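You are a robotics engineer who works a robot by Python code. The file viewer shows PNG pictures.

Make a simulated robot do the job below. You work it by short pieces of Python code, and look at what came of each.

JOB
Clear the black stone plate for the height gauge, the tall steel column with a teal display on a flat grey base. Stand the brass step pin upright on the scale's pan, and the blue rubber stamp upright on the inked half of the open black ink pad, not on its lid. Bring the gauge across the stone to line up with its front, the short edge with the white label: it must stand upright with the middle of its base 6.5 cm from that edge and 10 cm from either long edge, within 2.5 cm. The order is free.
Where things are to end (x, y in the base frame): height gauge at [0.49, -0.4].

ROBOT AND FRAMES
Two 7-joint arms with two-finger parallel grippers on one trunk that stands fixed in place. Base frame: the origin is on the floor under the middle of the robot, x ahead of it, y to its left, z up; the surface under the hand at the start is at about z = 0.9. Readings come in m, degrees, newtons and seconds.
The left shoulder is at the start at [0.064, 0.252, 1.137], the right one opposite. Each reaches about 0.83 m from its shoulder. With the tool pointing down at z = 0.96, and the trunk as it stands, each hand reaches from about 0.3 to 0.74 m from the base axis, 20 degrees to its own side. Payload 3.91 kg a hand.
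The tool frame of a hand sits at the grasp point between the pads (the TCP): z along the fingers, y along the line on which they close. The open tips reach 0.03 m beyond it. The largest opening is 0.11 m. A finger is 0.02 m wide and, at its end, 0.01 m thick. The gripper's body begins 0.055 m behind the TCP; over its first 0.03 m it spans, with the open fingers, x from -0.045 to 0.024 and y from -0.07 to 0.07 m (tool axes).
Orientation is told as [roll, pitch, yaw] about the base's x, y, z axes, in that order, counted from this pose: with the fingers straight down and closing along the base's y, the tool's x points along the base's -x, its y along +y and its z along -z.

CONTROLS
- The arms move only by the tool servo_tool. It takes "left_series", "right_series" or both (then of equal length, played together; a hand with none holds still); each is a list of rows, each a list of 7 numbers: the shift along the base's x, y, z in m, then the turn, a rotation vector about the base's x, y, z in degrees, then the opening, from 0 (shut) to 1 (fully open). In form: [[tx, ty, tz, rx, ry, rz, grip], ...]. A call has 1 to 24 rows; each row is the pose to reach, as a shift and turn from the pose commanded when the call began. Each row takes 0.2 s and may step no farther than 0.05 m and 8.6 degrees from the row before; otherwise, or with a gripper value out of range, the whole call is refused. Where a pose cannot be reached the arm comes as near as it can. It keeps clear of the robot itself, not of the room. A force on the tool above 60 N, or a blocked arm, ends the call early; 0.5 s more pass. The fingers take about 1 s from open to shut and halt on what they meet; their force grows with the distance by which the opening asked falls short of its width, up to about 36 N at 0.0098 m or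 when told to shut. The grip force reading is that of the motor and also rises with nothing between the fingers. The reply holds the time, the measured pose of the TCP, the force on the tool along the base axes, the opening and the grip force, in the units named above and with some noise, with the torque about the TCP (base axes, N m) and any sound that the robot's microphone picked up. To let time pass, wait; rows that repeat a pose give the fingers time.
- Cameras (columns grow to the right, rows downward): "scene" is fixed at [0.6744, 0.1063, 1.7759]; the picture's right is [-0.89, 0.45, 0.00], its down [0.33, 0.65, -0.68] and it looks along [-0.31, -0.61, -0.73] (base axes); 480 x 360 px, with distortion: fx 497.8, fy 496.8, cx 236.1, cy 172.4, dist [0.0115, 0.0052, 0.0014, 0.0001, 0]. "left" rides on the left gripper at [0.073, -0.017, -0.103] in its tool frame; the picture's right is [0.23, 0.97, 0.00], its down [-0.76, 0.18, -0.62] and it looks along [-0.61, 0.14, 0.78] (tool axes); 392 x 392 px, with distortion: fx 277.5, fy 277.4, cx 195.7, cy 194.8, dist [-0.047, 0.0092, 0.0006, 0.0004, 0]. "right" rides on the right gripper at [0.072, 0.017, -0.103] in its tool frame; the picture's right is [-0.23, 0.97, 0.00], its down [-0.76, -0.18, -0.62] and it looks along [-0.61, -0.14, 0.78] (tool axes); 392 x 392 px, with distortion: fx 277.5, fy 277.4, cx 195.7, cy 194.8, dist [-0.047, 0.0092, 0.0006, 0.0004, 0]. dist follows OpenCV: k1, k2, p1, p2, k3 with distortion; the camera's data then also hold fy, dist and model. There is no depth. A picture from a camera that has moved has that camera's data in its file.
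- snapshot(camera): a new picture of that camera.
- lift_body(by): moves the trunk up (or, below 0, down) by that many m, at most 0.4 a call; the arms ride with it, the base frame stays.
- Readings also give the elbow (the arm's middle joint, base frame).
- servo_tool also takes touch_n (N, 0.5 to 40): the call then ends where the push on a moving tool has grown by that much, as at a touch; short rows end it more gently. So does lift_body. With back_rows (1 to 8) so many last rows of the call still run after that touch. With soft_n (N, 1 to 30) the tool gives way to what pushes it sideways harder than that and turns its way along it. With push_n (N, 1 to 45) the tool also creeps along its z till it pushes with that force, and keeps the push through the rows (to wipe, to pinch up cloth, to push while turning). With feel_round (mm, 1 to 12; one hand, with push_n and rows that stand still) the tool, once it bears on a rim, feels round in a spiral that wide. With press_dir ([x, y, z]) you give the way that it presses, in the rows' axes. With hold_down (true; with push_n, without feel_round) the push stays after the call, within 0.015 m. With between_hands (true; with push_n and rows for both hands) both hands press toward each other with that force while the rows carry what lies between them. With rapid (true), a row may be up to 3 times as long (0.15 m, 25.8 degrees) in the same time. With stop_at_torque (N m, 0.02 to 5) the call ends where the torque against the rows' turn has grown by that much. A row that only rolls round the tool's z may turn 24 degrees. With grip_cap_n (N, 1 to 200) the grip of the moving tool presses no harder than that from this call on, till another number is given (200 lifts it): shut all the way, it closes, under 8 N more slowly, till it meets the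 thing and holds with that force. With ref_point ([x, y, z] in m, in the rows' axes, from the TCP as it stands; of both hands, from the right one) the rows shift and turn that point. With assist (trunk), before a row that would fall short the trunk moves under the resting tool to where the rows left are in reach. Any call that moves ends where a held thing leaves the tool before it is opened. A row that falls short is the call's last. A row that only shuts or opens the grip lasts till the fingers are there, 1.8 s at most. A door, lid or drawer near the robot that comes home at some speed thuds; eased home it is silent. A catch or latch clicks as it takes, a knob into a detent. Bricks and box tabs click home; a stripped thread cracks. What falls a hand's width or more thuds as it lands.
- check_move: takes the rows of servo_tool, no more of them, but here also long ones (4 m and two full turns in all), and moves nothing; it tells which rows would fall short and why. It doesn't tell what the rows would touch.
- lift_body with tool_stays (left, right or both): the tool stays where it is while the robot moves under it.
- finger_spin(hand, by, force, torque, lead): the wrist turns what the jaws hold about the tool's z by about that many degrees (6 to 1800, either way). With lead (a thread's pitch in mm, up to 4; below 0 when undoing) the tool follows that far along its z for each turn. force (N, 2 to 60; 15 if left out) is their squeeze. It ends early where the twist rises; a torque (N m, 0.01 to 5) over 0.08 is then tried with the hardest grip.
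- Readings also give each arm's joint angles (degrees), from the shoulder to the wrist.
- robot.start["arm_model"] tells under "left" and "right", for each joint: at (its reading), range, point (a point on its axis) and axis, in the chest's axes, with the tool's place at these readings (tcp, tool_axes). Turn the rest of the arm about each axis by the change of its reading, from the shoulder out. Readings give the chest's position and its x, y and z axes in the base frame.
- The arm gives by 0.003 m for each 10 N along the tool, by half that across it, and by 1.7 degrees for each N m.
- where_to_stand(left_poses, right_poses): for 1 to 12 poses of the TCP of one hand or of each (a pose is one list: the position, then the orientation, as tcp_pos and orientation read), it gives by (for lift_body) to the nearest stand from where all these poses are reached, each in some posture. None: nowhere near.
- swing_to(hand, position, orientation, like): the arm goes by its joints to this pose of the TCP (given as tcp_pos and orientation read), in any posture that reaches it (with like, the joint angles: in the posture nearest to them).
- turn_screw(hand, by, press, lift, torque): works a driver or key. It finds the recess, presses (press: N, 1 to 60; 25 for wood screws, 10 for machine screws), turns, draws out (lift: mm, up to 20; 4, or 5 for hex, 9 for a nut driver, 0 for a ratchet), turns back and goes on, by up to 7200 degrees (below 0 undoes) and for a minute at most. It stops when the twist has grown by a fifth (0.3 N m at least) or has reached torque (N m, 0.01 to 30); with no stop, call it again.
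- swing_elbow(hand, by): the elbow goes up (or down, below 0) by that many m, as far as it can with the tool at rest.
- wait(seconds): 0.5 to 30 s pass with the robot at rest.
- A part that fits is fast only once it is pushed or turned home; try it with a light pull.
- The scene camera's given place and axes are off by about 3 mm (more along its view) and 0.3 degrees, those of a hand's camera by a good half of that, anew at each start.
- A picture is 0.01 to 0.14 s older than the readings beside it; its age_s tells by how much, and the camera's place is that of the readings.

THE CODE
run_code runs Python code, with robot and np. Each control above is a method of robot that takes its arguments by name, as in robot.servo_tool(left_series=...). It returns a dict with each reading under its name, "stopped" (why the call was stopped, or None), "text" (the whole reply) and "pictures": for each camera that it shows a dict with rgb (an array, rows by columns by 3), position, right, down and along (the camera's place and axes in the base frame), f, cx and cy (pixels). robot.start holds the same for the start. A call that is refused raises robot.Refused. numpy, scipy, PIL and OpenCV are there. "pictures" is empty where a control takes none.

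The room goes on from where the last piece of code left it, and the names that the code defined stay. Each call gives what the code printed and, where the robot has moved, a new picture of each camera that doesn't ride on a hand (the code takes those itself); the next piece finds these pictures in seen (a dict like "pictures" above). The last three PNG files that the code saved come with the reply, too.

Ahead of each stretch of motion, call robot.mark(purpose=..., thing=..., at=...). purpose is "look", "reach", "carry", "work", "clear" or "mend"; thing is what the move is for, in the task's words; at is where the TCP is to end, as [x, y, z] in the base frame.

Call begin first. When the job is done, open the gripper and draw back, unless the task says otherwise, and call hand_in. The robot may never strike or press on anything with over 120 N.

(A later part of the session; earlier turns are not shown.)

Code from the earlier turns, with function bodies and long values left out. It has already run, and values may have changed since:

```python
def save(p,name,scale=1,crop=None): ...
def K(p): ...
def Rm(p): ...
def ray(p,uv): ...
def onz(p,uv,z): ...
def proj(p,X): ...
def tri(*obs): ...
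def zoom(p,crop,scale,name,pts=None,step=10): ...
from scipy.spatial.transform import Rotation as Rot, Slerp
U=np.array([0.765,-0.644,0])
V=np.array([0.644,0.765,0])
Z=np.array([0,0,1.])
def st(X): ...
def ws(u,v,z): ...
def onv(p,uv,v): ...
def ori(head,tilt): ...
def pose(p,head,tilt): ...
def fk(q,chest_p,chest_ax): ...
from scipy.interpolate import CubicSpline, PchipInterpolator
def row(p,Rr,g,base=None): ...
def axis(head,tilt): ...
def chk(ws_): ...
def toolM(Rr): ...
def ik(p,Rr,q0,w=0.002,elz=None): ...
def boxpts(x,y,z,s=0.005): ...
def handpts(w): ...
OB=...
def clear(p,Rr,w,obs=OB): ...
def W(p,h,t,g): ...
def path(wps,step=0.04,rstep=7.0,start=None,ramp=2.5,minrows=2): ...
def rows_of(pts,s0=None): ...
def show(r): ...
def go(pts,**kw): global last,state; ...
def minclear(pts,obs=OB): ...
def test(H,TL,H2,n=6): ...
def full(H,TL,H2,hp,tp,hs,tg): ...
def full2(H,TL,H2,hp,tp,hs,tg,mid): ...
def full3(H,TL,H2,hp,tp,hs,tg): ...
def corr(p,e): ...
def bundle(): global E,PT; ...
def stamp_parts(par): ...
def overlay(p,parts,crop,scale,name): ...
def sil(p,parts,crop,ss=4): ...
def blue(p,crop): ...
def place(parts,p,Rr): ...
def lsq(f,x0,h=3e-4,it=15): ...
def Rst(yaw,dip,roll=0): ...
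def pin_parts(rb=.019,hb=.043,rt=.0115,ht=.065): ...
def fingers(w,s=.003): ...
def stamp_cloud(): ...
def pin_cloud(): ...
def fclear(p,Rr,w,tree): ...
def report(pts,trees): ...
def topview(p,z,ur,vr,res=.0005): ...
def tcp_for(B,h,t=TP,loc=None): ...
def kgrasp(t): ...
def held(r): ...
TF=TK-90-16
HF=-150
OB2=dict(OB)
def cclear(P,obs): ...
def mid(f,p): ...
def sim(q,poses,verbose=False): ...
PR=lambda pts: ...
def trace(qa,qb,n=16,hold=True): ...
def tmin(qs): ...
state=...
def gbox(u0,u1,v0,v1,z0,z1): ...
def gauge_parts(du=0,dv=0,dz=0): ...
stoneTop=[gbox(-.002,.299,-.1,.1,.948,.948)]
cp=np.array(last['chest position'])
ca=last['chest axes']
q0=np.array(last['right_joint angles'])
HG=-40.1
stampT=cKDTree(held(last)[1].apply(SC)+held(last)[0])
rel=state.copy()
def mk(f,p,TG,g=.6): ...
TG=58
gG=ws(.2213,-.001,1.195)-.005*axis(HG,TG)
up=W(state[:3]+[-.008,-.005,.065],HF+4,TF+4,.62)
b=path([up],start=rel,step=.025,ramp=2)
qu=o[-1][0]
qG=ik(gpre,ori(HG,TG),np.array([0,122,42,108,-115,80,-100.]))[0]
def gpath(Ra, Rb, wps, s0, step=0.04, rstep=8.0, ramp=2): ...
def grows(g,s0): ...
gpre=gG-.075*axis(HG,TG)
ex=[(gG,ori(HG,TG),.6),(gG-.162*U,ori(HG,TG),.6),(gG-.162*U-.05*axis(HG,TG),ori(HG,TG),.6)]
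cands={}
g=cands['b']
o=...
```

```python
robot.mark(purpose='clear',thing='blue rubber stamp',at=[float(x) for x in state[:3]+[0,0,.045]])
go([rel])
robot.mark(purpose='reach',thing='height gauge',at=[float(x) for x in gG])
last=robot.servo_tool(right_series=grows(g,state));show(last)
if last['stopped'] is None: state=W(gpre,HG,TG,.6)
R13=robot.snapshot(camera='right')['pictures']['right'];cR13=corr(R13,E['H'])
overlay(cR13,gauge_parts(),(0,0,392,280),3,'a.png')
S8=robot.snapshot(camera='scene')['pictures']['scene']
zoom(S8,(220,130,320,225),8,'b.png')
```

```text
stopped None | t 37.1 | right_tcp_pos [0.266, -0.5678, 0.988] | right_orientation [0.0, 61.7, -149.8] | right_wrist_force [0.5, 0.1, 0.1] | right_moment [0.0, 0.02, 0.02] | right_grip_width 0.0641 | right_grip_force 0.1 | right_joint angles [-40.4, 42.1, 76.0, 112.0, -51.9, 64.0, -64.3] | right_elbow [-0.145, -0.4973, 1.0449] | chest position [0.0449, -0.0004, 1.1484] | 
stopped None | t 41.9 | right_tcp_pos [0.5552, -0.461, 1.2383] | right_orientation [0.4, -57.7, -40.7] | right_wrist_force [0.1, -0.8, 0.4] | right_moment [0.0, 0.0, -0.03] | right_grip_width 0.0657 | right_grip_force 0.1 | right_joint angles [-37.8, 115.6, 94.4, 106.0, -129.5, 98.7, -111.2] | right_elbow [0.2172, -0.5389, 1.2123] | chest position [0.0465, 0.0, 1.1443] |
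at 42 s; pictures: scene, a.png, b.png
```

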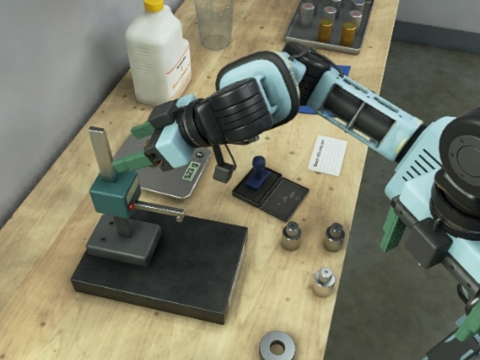

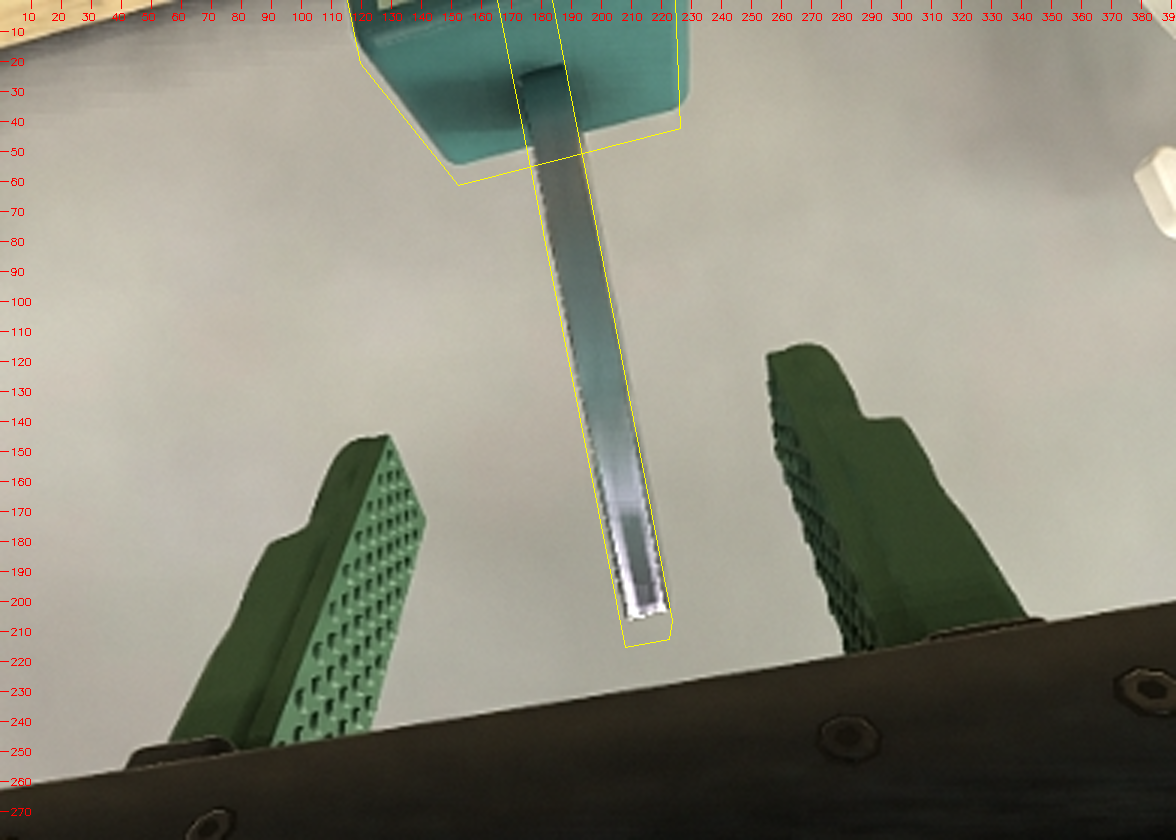

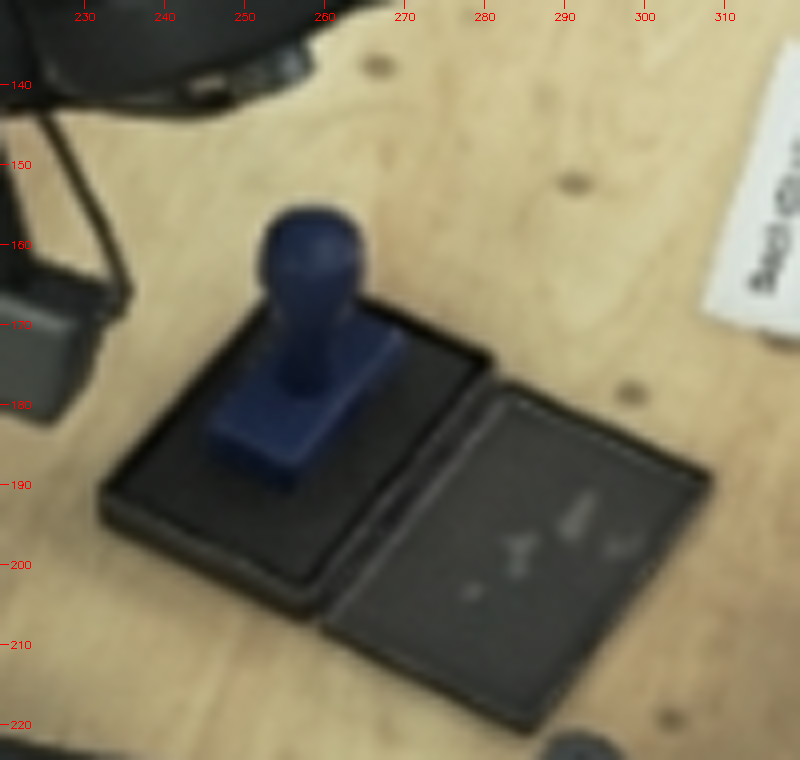

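```python
gG=ws(.2213,-.0006,1.192)-.004*axis(HG,TG)
p=path([W(gG,HG,TG,.4)],step=.018,ramp=2);print(minclear(p))
go(p)
R14=robot.snapshot(camera='right')['pictures']['right'];cR14=corr(R14,E['H'])
overlay(cR14,gauge_parts(),(0,0,392,280),3,'a.png')
print(st(last['right_tcp_pos']))
```

```text
{'scriber': 0.061, 'head': 0.028, 'col': 0.012, 'base': 0.189, 'stone': 0.212}
stopped None | t 43.6 | right_tcp_pos [0.6042, -0.5041, 1.194] | right_orientation [0.2, -57.6, -40.2] | right_wrist_force [0.3, 0.6, 0.3] | right_moment [0.0, 0.02, -0.01] | right_grip_width 0.045 | right_grip_force 0.0 | right_joint angles [-43.9, 115.7, 92.3, 96.7, -133.5, 87.2, -113.7] | right_elbow [0.2267, -0.5419, 1.1917] | chest position [0.0464, 0.0001, 1.1441] | 
[ 0.2189 -0.002   1.194 ]
at 44 s; pictures: scene, a.png
```

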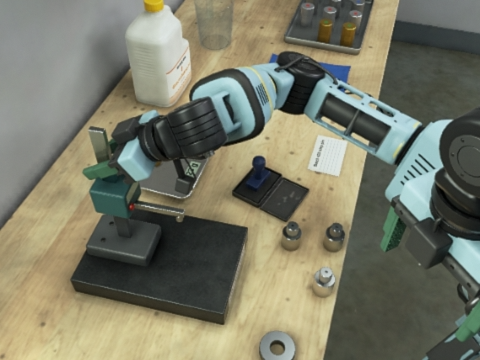

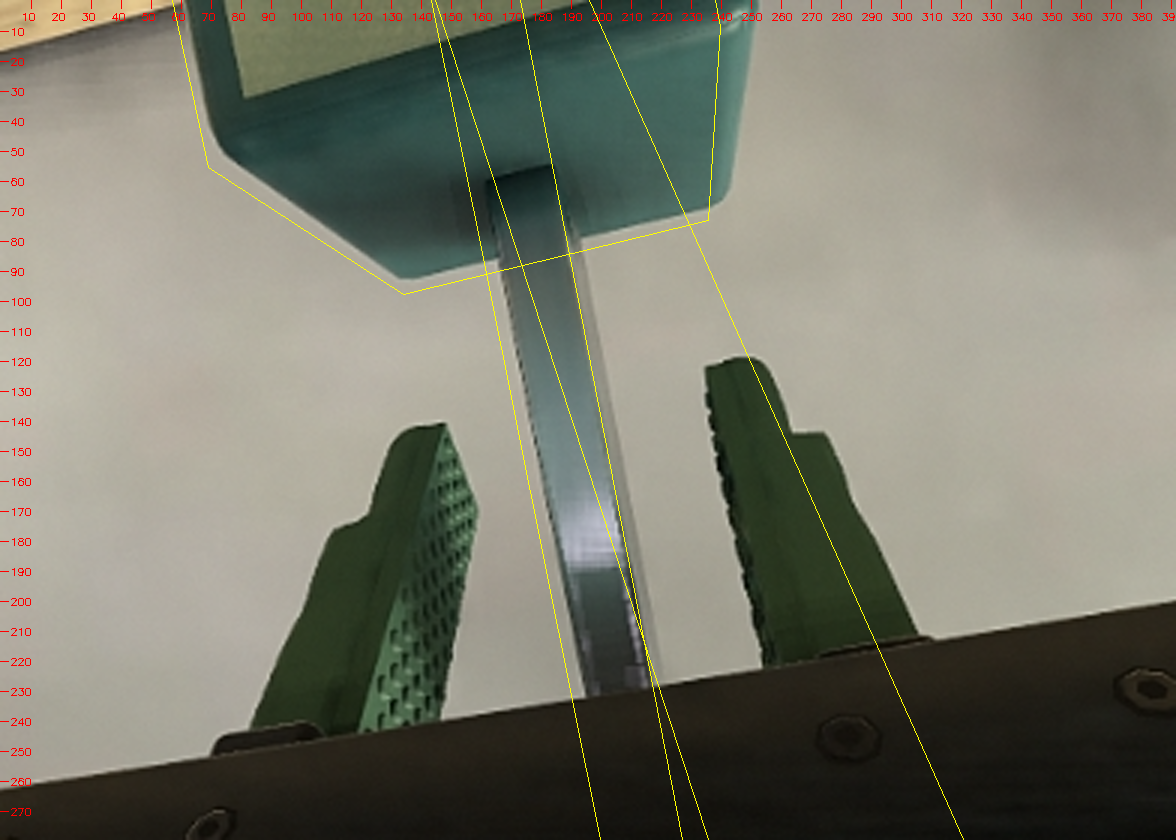

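```python
s=state.copy();s[:3]+=.001*V;s[5]=0
go([s]);gHold=np.array(last['right_tcp_pos'])
if .005<last['right_grip_width']<.014:
    robot.mark(purpose='carry',thing='height gauge',at=[float(x) for x in state[:3]-.1615*U])
    go([W(s[:3]+dz*Z,HG,TG,0) for dz in (.002,.005,.009,.012,.014)])
    S9=robot.snapshot(camera='scene')['pictures']['scene'];cS9=corr(S9,E['S'])
    d=np.array(last['right_tcp_pos'])-gHold;print(d)
    overlay(cS9,[P+d for P in gauge_parts()],(60,115,260,335),5,'a.png')
    R15=robot.snapshot(camera='right')['pictures']['right']
    zoom(R15,(0,0,392,280),3,'b.png')
```

```text
stopped None | t 44.4 | right_tcp_pos [0.6058, -0.5019, 1.1929] | right_orientation [0.0, -57.7, -40.4] | right_wrist_force [2.4, 1.9, -0.4] | right_moment [-0.05, 0.03, -0.21] | right_grip_width 0.0099 | right_grip_force 36.8 | right_joint angles [-43.9, 116.2, 92.1, 96.3, -133.6, 87.5, -113.5] | right_elbow [0.2291, -0.5348, 1.1911] | chest position [0.0467, 0.0002, 1.1441] | 
stopped None | t 45.9 | right_tcp_pos [0.6083, -0.506, 1.1961] | right_orientation [-0.3, -57.1, -39.8] | right_wrist_force [-0.4, -0.6, -30.7] | right_moment [0.03, 0.01, -0.01] | right_grip_width 0.0099 | right_grip_force 35.6 | right_joint angles [-42.9, 116.3, 91.8, 95.4, -132.8, 87.4, -114.6] | right_elbow [0.2255, -0.5353, 1.1949] | chest position [0.0495, -0.0016, 1.1448] | 
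[ 0.0025 -0.0041  0.0032]
at 46 s; pictures: scene, a.png, b.png
```

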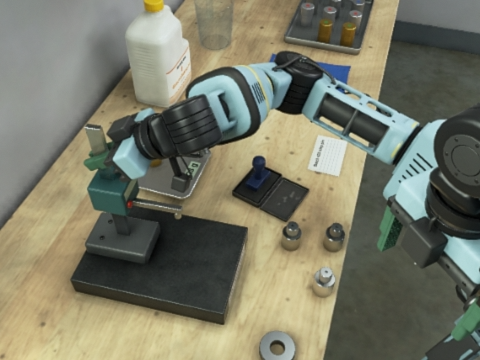

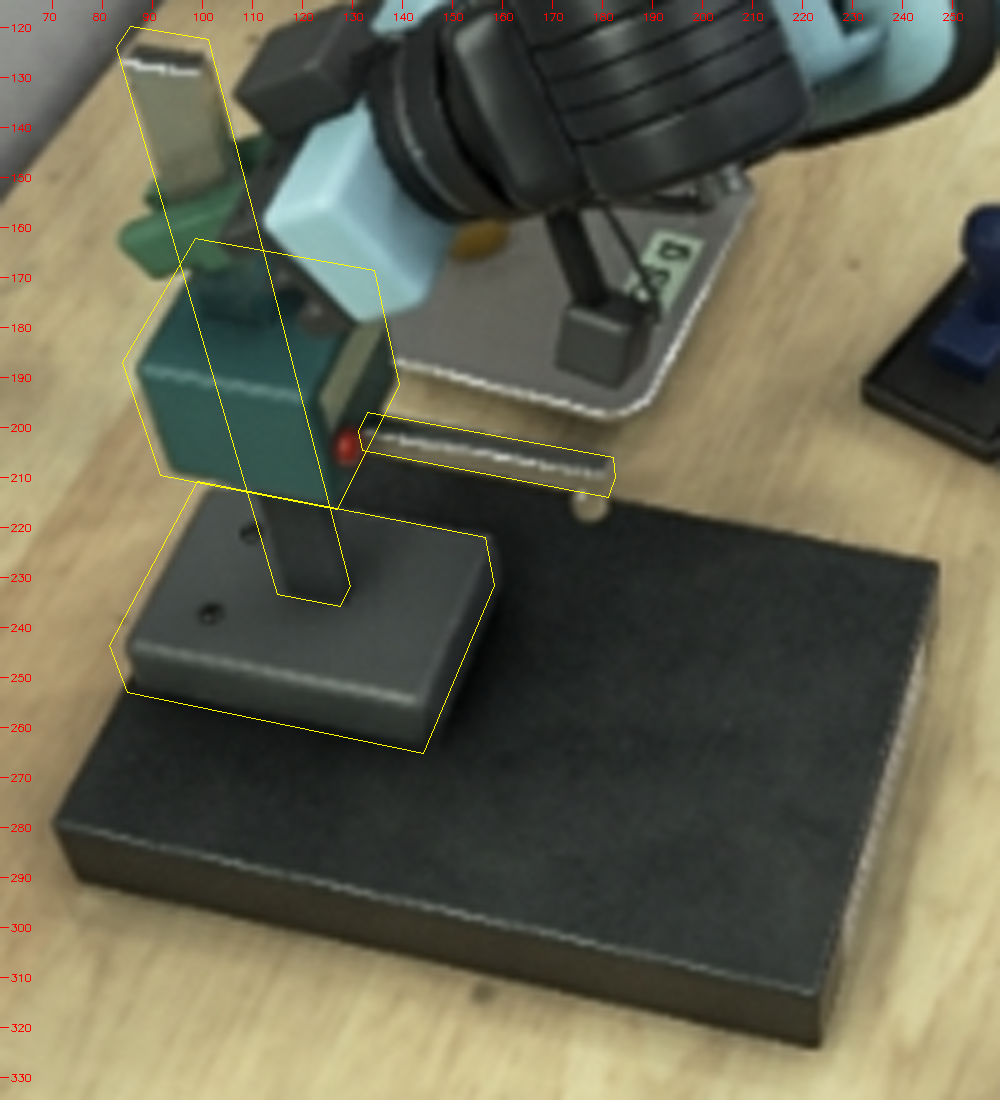

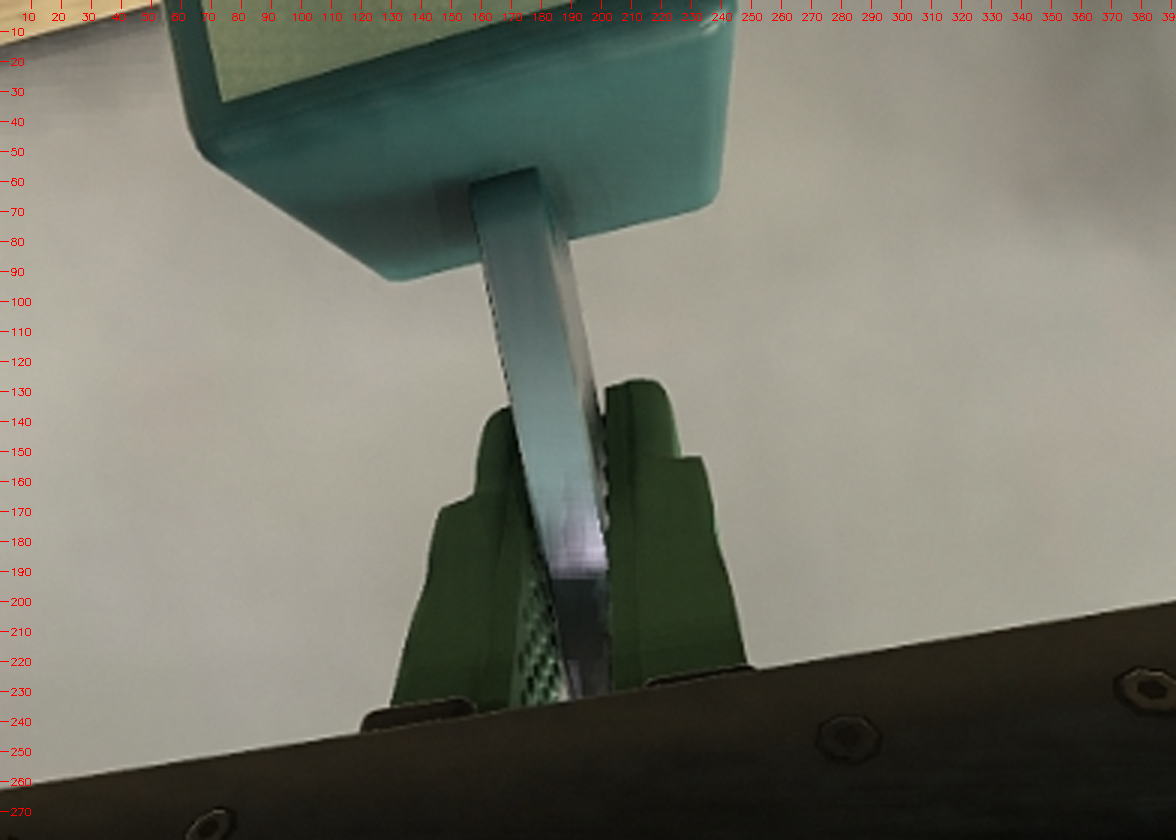

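```python
s1=state.copy()
tgt=s1[:3]-.1625*U+.001*V+.001*Z
p=path([W(s1[:3]-.03*U+.004*Z,HG,TG,0),W(s1[:3]-.11*U+.004*Z,HG,TG,0),W(tgt,HG,TG,0)],step=.0125,ramp=4)
ck=robot.check_move(right_series=rows_of(p))['text'];print(len(p),ck)
if 'every row' in ck:
    go(p)
    S10=robot.snapshot(camera='scene')['pictures']['scene'];cS10=corr(S10,E['S'])
    d=np.array(last['right_tcp_pos'])-gHold;print('moved',d,'base centre',st(ws(.2255,0,.948)+d),'deflection',st(last['right_tcp_pos'])-st(state[:3]))
    overlay(cS10,[P+d for P in gauge_parts()]+stoneTop,(100,115,300,335),5,'a.png')
    R16=robot.snapshot(camera='right')['pictures']['right']
    zoom(R16,(0,0,392,280),3,'b.png')
```

```text
18 every row is in reach
stopped None | t 50.7 | right_tcp_pos [0.4805, -0.3967, 1.2085] | right_orientation [0.0, -57.1, -39.9] | right_wrist_force [-0.7, 0.5, -31.5] | right_moment [0.02, 0.03, -0.01] | right_grip_width 0.0099 | right_grip_force 35.5 | right_joint angles [-29.2, 114.1, 86.2, 126.0, -121.8, 108.1, -94.7] | right_elbow [0.2017, -0.5442, 1.2266] | chest position [0.0474, -0.0024, 1.1471] | 
moved [-0.1253  0.1052  0.0156] base centre [ 0.0619 -0.0002  0.9636] deflection [-0.0003 -0.0009 -0.0006]
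at 51 s; pictures: scene, a.png, b.png
```

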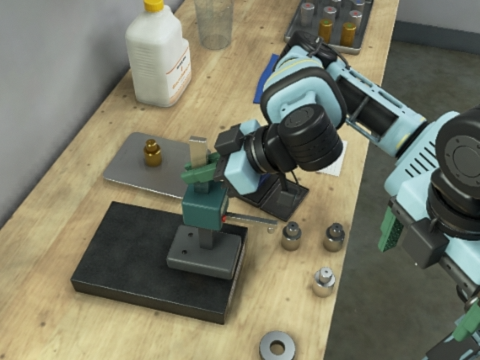

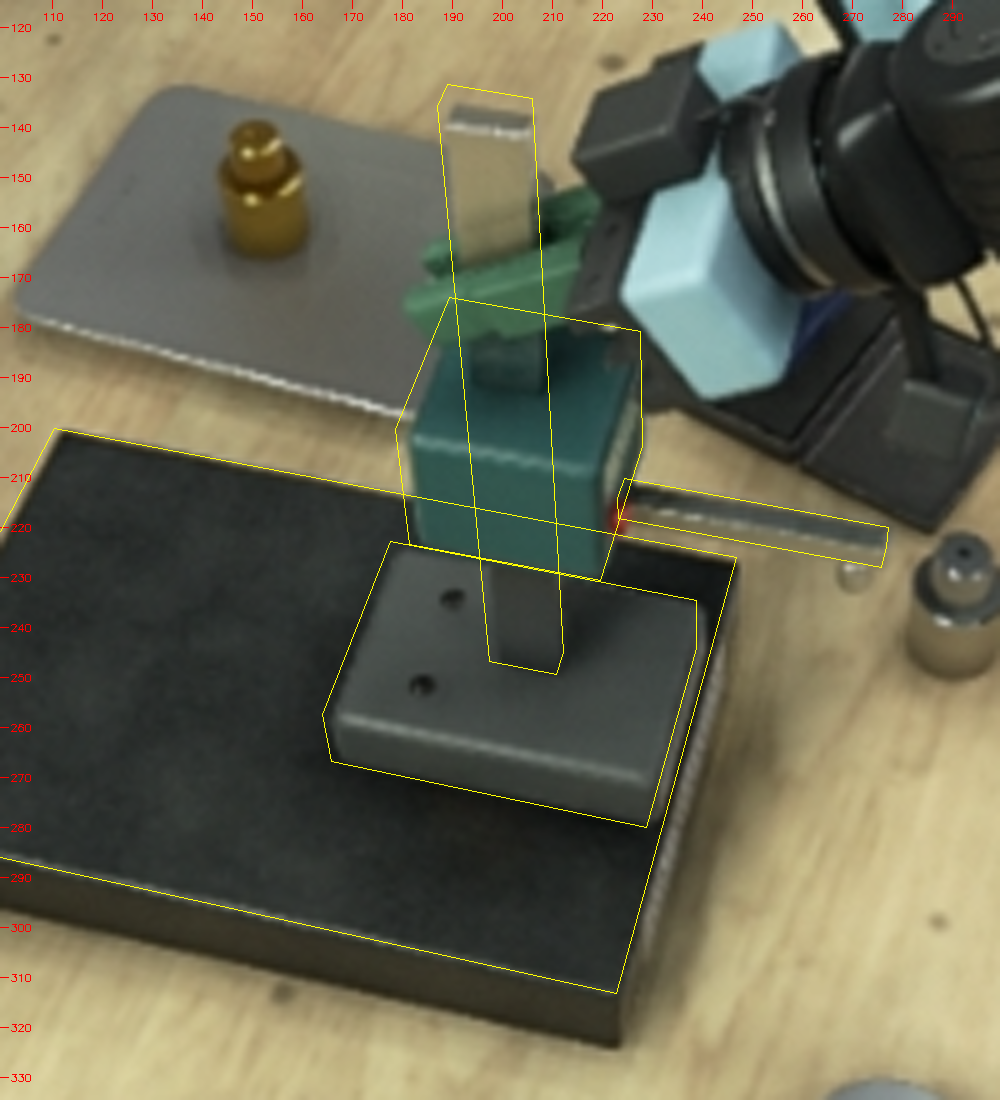

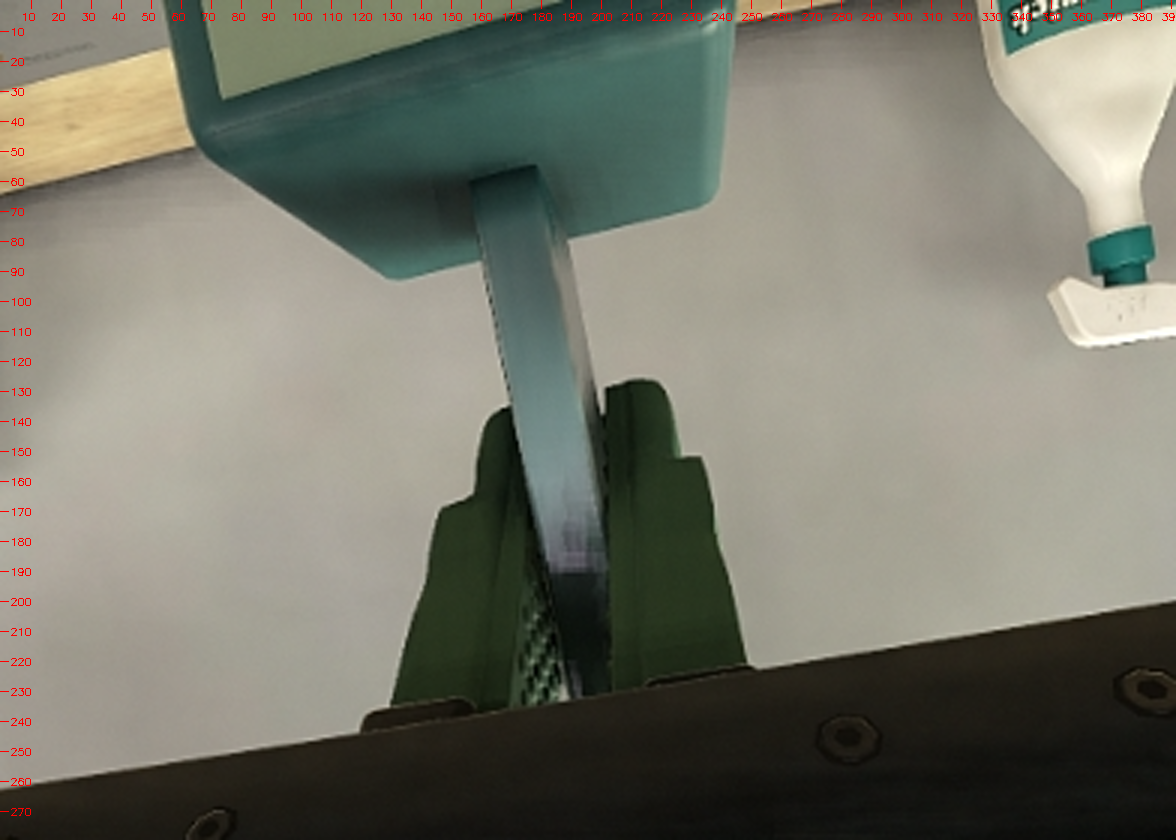

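```python
s2=state.copy()
pts=[]
for k,dz in enumerate((.002,.005,.008,.011,.013,.015,.0165,.018,.0195,.021,.0225,.024,.0255)):
    f=min(1,(k+1)/4);pts.append(W(s2[:3]+f*(.003*U+.001*V)-dz*Z,HG,TG+.5*f,0))
go(pts,touch_n=28)
S11=robot.snapshot(camera='scene')['pictures']['scene'];cS11=corr(S11,E['S'])
d=np.array(last['right_tcp_pos'])-gHold;print('moved',d,'base centre',st(ws(.2255,0,.948)+d))
overlay(cS11,gauge_parts(du=.063-.2255)+stoneTop,(100,115,300,335),5,'a.png')
```

```text
stopped None | t 53.5 | right_tcp_pos [0.4842, -0.3966, 1.1938] | right_orientation [0.2, -57.9, -40.1] | right_wrist_force [4.3, -1.5, -5.5] | right_moment [0.06, 0.5, 0.05] | right_grip_width 0.0099 | right_grip_force 36.0 | right_joint angles [-26.3, 113.6, 80.2, 127.4, -123.0, 105.4, -92.4] | right_elbow [0.1946, -0.5431, 1.2275] | chest position [0.0463, -0.0012, 1.1466] | 
moved [-0.1216  0.1053  0.0009] base centre [0.0647 0.0022 0.9489]
at 54 s; pictures: scene, a.png
```

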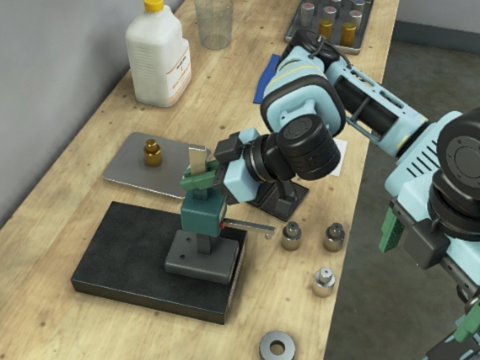

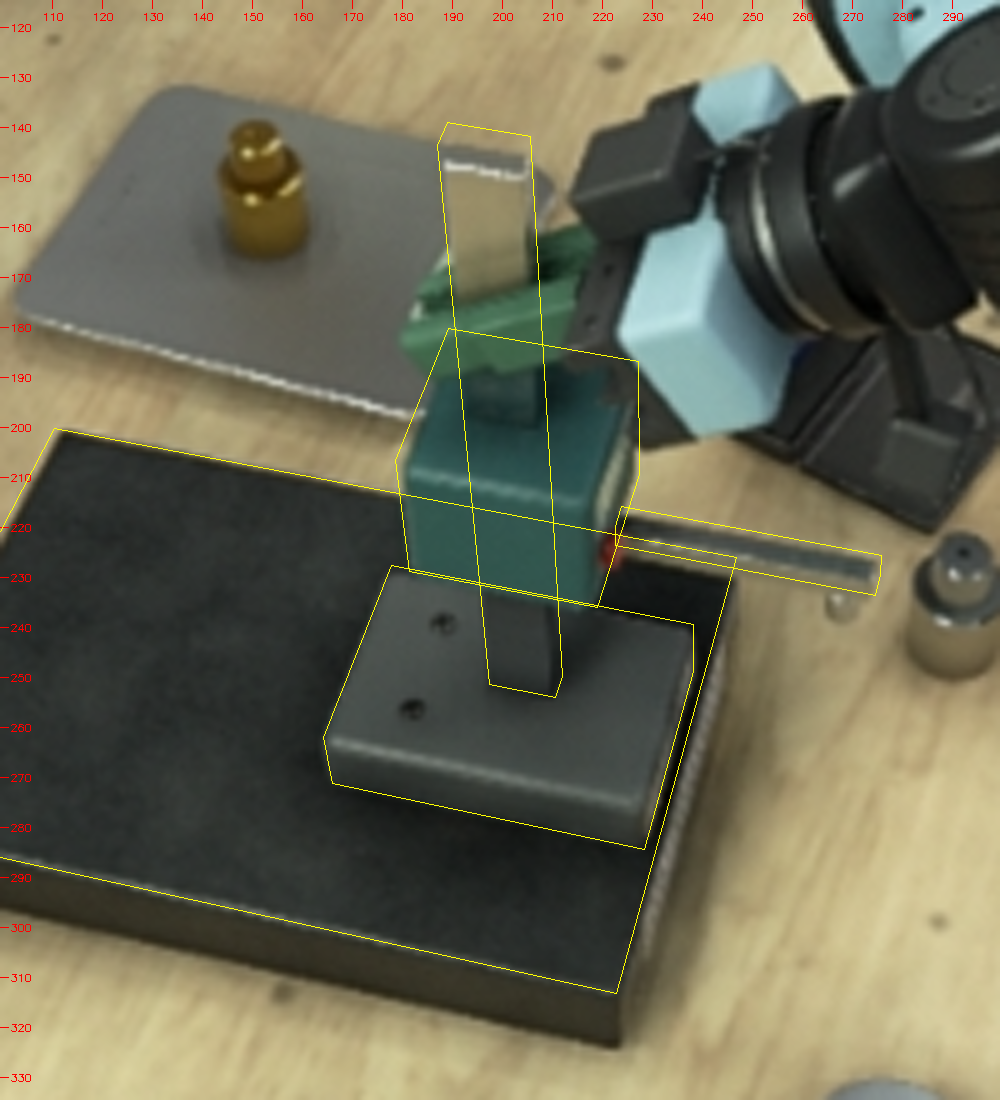

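```python
rel=state.copy();rel[5]=.55
end=state[:3]-.075*U+.06*Z
p=path([W(end,HG,TG-3,.8)],start=rel,step=.022,ramp=2)
OB3={k:((b[0][0]-.1605,b[0][1]-.1605),b[1],b[2]) for k,b in OB.items() if k!='stone'}
print(minclear(p,OB3),clear(end,ori(HG,TG-3),.088,OB3))
ck=robot.check_move(right_series=rows_of([rel]+p))['text'];print(ck)
for q,el,e1 in sim(last['right_joint angles'],PR(p)): print(q.round(0),el,round(e1,4))
```

```text
{'scriber': 0.052, 'head': 0.02, 'col': 0.014, 'base': 0.181} {'scriber': 0.127, 'head': 0.078, 'col': 0.048, 'base': 0.237}
every row is in reach
[ -28.  113.   79.  129. -125.  105.  -91.] [ 0.1944 -0.5465  1.2275] 0.0
[ -26.  114.   80.  129. -122.  107.  -90.] [ 0.1955 -0.5441  1.2338] 0.0
[ -25.  115.   82.  130. -118.  110.  -90.] [ 0.1969 -0.5406  1.2421] 0.0
[ -23.  117.   84.  130. -115.  112.  -89.] [ 0.1985 -0.5365  1.2509] 0.0
[ -21.  118.   85.  130. -111.  114.  -88.] [ 0.2001 -0.5319  1.2603] 0.0
[ -18.  119.   85.  130. -107.  115.  -86.] [ 0.1986 -0.5276  1.2714] 0.0
[ -17.  120.   84.  130. -107.  115.  -86.] [ 0.1975 -0.5265  1.2747] 0.0
at 54 s; pictures: scene
```

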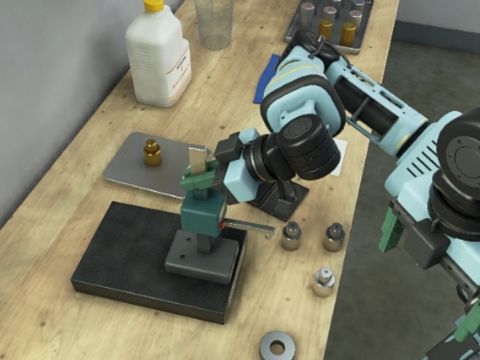

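```python
end=state[:3]-.10*U-.05*V+.10*Z
p=path([W(state[:3]-.06*U+.05*Z,HG,TG,.8),W(end,HG+4,TG,1.0)],start=rel,step=.026,ramp=2)
print(minclear(p,OB3),clear(end,ori(HG+4,TG),.11,OB3))
ck=robot.check_move(right_series=rows_of([rel]+p))['text'];print(ck)
if 'every row' in ck:
    robot.mark(purpose='clear',thing='height gauge',at=[float(x) for x in end])
    go([rel]);go(p)
    S12=robot.snapshot(camera='scene')['pictures']['scene'];cS12=corr(S12,E['S'])
    save(S12,'a.png',3)
    overlay(cS12,gauge_parts(du=.065-.2255)+stoneTop,(100,115,300,335),5,'b.png')
    c=[onz(cS12,uv,.979) for uv in [(179,229),(237.5,240),(227.5,276),(165.5,263)]];print([st(x) for x in c],np.mean(c,0),st(np.mean(c,0)))
    Lf=robot.snapshot(camera='left')['pictures']['left'];save(Lf,'c.png',2)
```

```text
{'scriber': 0.052, 'head': 0.02, 'col': 0.015, 'base': 0.181} {'scriber': 0.163, 'head': 0.125, 'col': 0.062, 'base': 0.28}
every row is in reach
stopped None | t 56.3 | right_tcp_pos [0.4846, -0.3975, 1.1921] | right_orientation [0.7, -58.1, -40.4] | right_wrist_force [0.7, -0.1, -0.9] | right_moment [-0.01, -0.01, 0.03] | right_grip_width 0.0602 | right_grip_force 0.0 | right_joint angles [-26.1, 113.3, 79.3, 127.5, -123.5, 104.6, -92.1] | right_elbow [0.1923, -0.5485, 1.2251] | chest position [0.0463, -0.0001, 1.1452] | 
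stopped None | t 58.4 | right_tcp_pos [0.3765, -0.3719, 1.2825] | right_orientation [0.7, -57.8, -36.7] | right_wrist_force [-0.4, 0.6, -0.4] | right_moment [0.0, -0.03, -0.02] | right_grip_width 0.109 | right_grip_force 0.0 | right_joint angles [14.2, 115.2, 63.2, 133.6, -97.2, 107.3, -93.5] | right_elbow [0.1128, -0.5421, 1.2948] | chest position [0.0464, 0.0001, 1.1453] | 
[array([ 0.1226, -0.0393,  0.979 ]), array([ 0.004 , -0.0402,  0.979 ]), array([0.0036, 0.042 , 0.979 ]), array([0.1231, 0.0416, 0.979 ])] [ 0.4871 -0.4016  0.979 ] [0.0633 0.001  0.979 ]
at 58 s; pictures: scene, a.png, b.png, c.png
```

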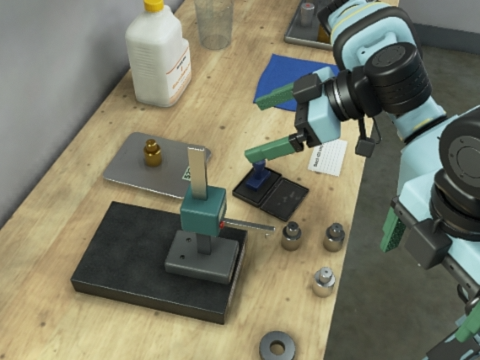

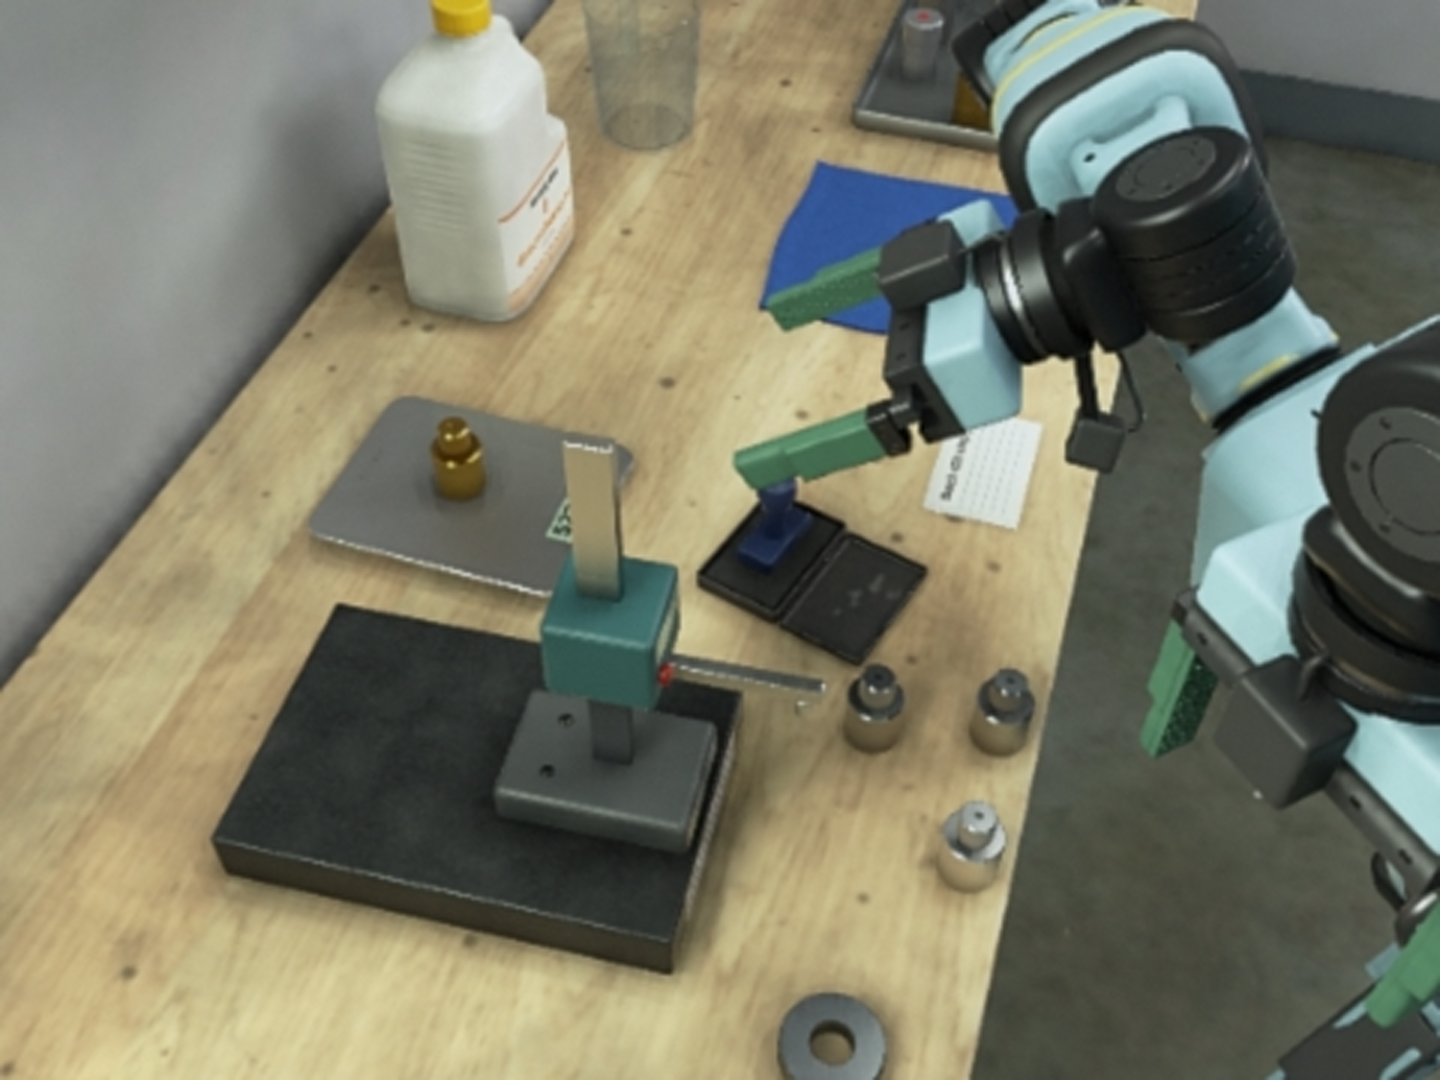

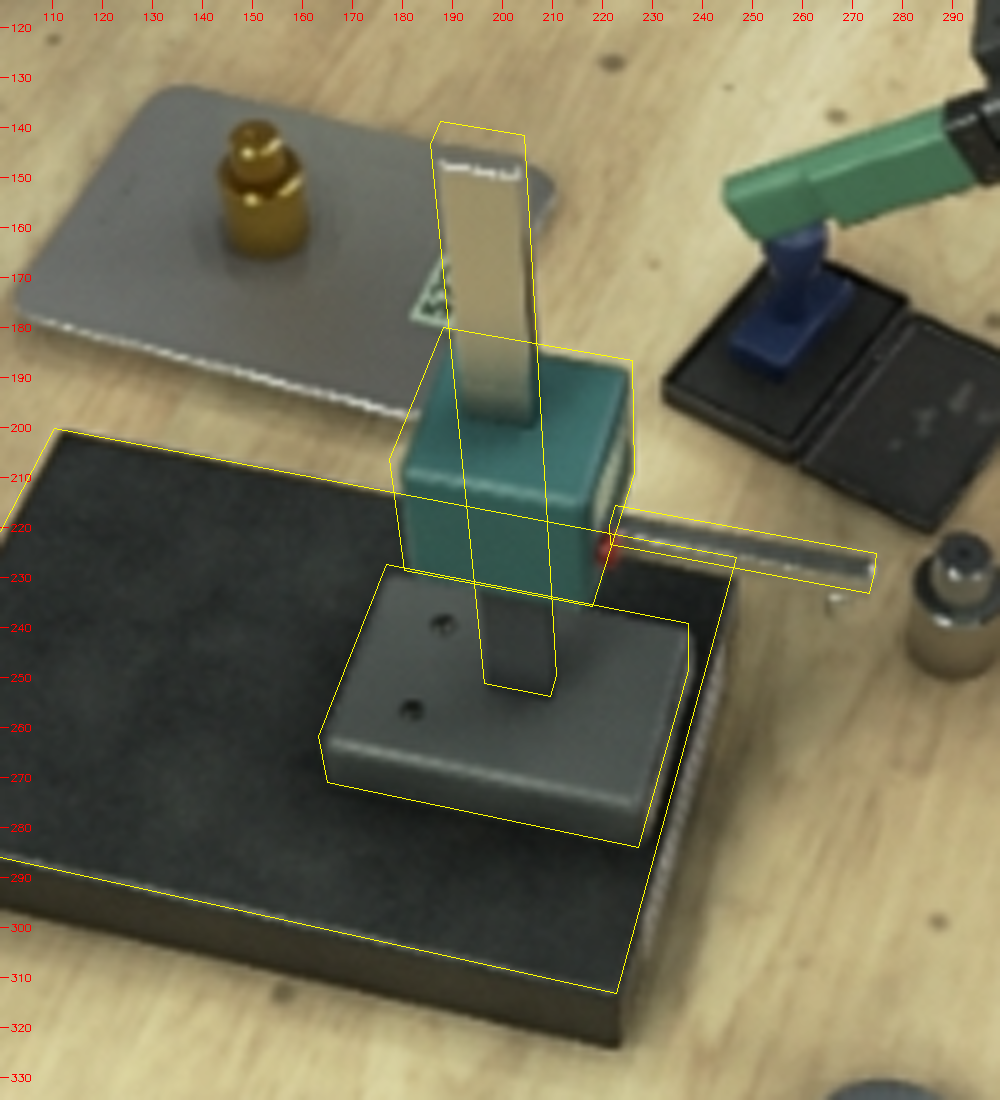

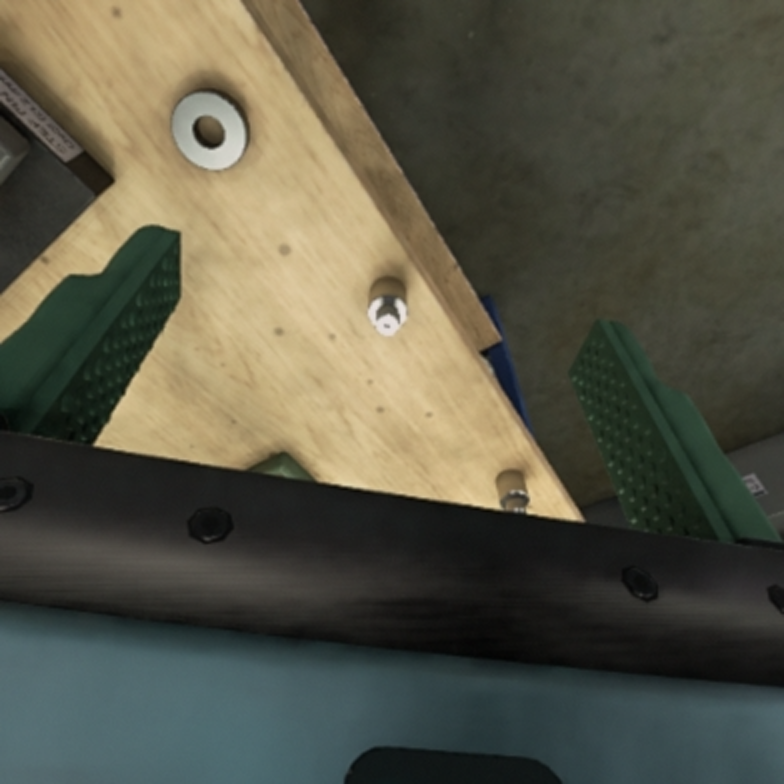

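Request:
hand_in()

```text
Handed in.
```

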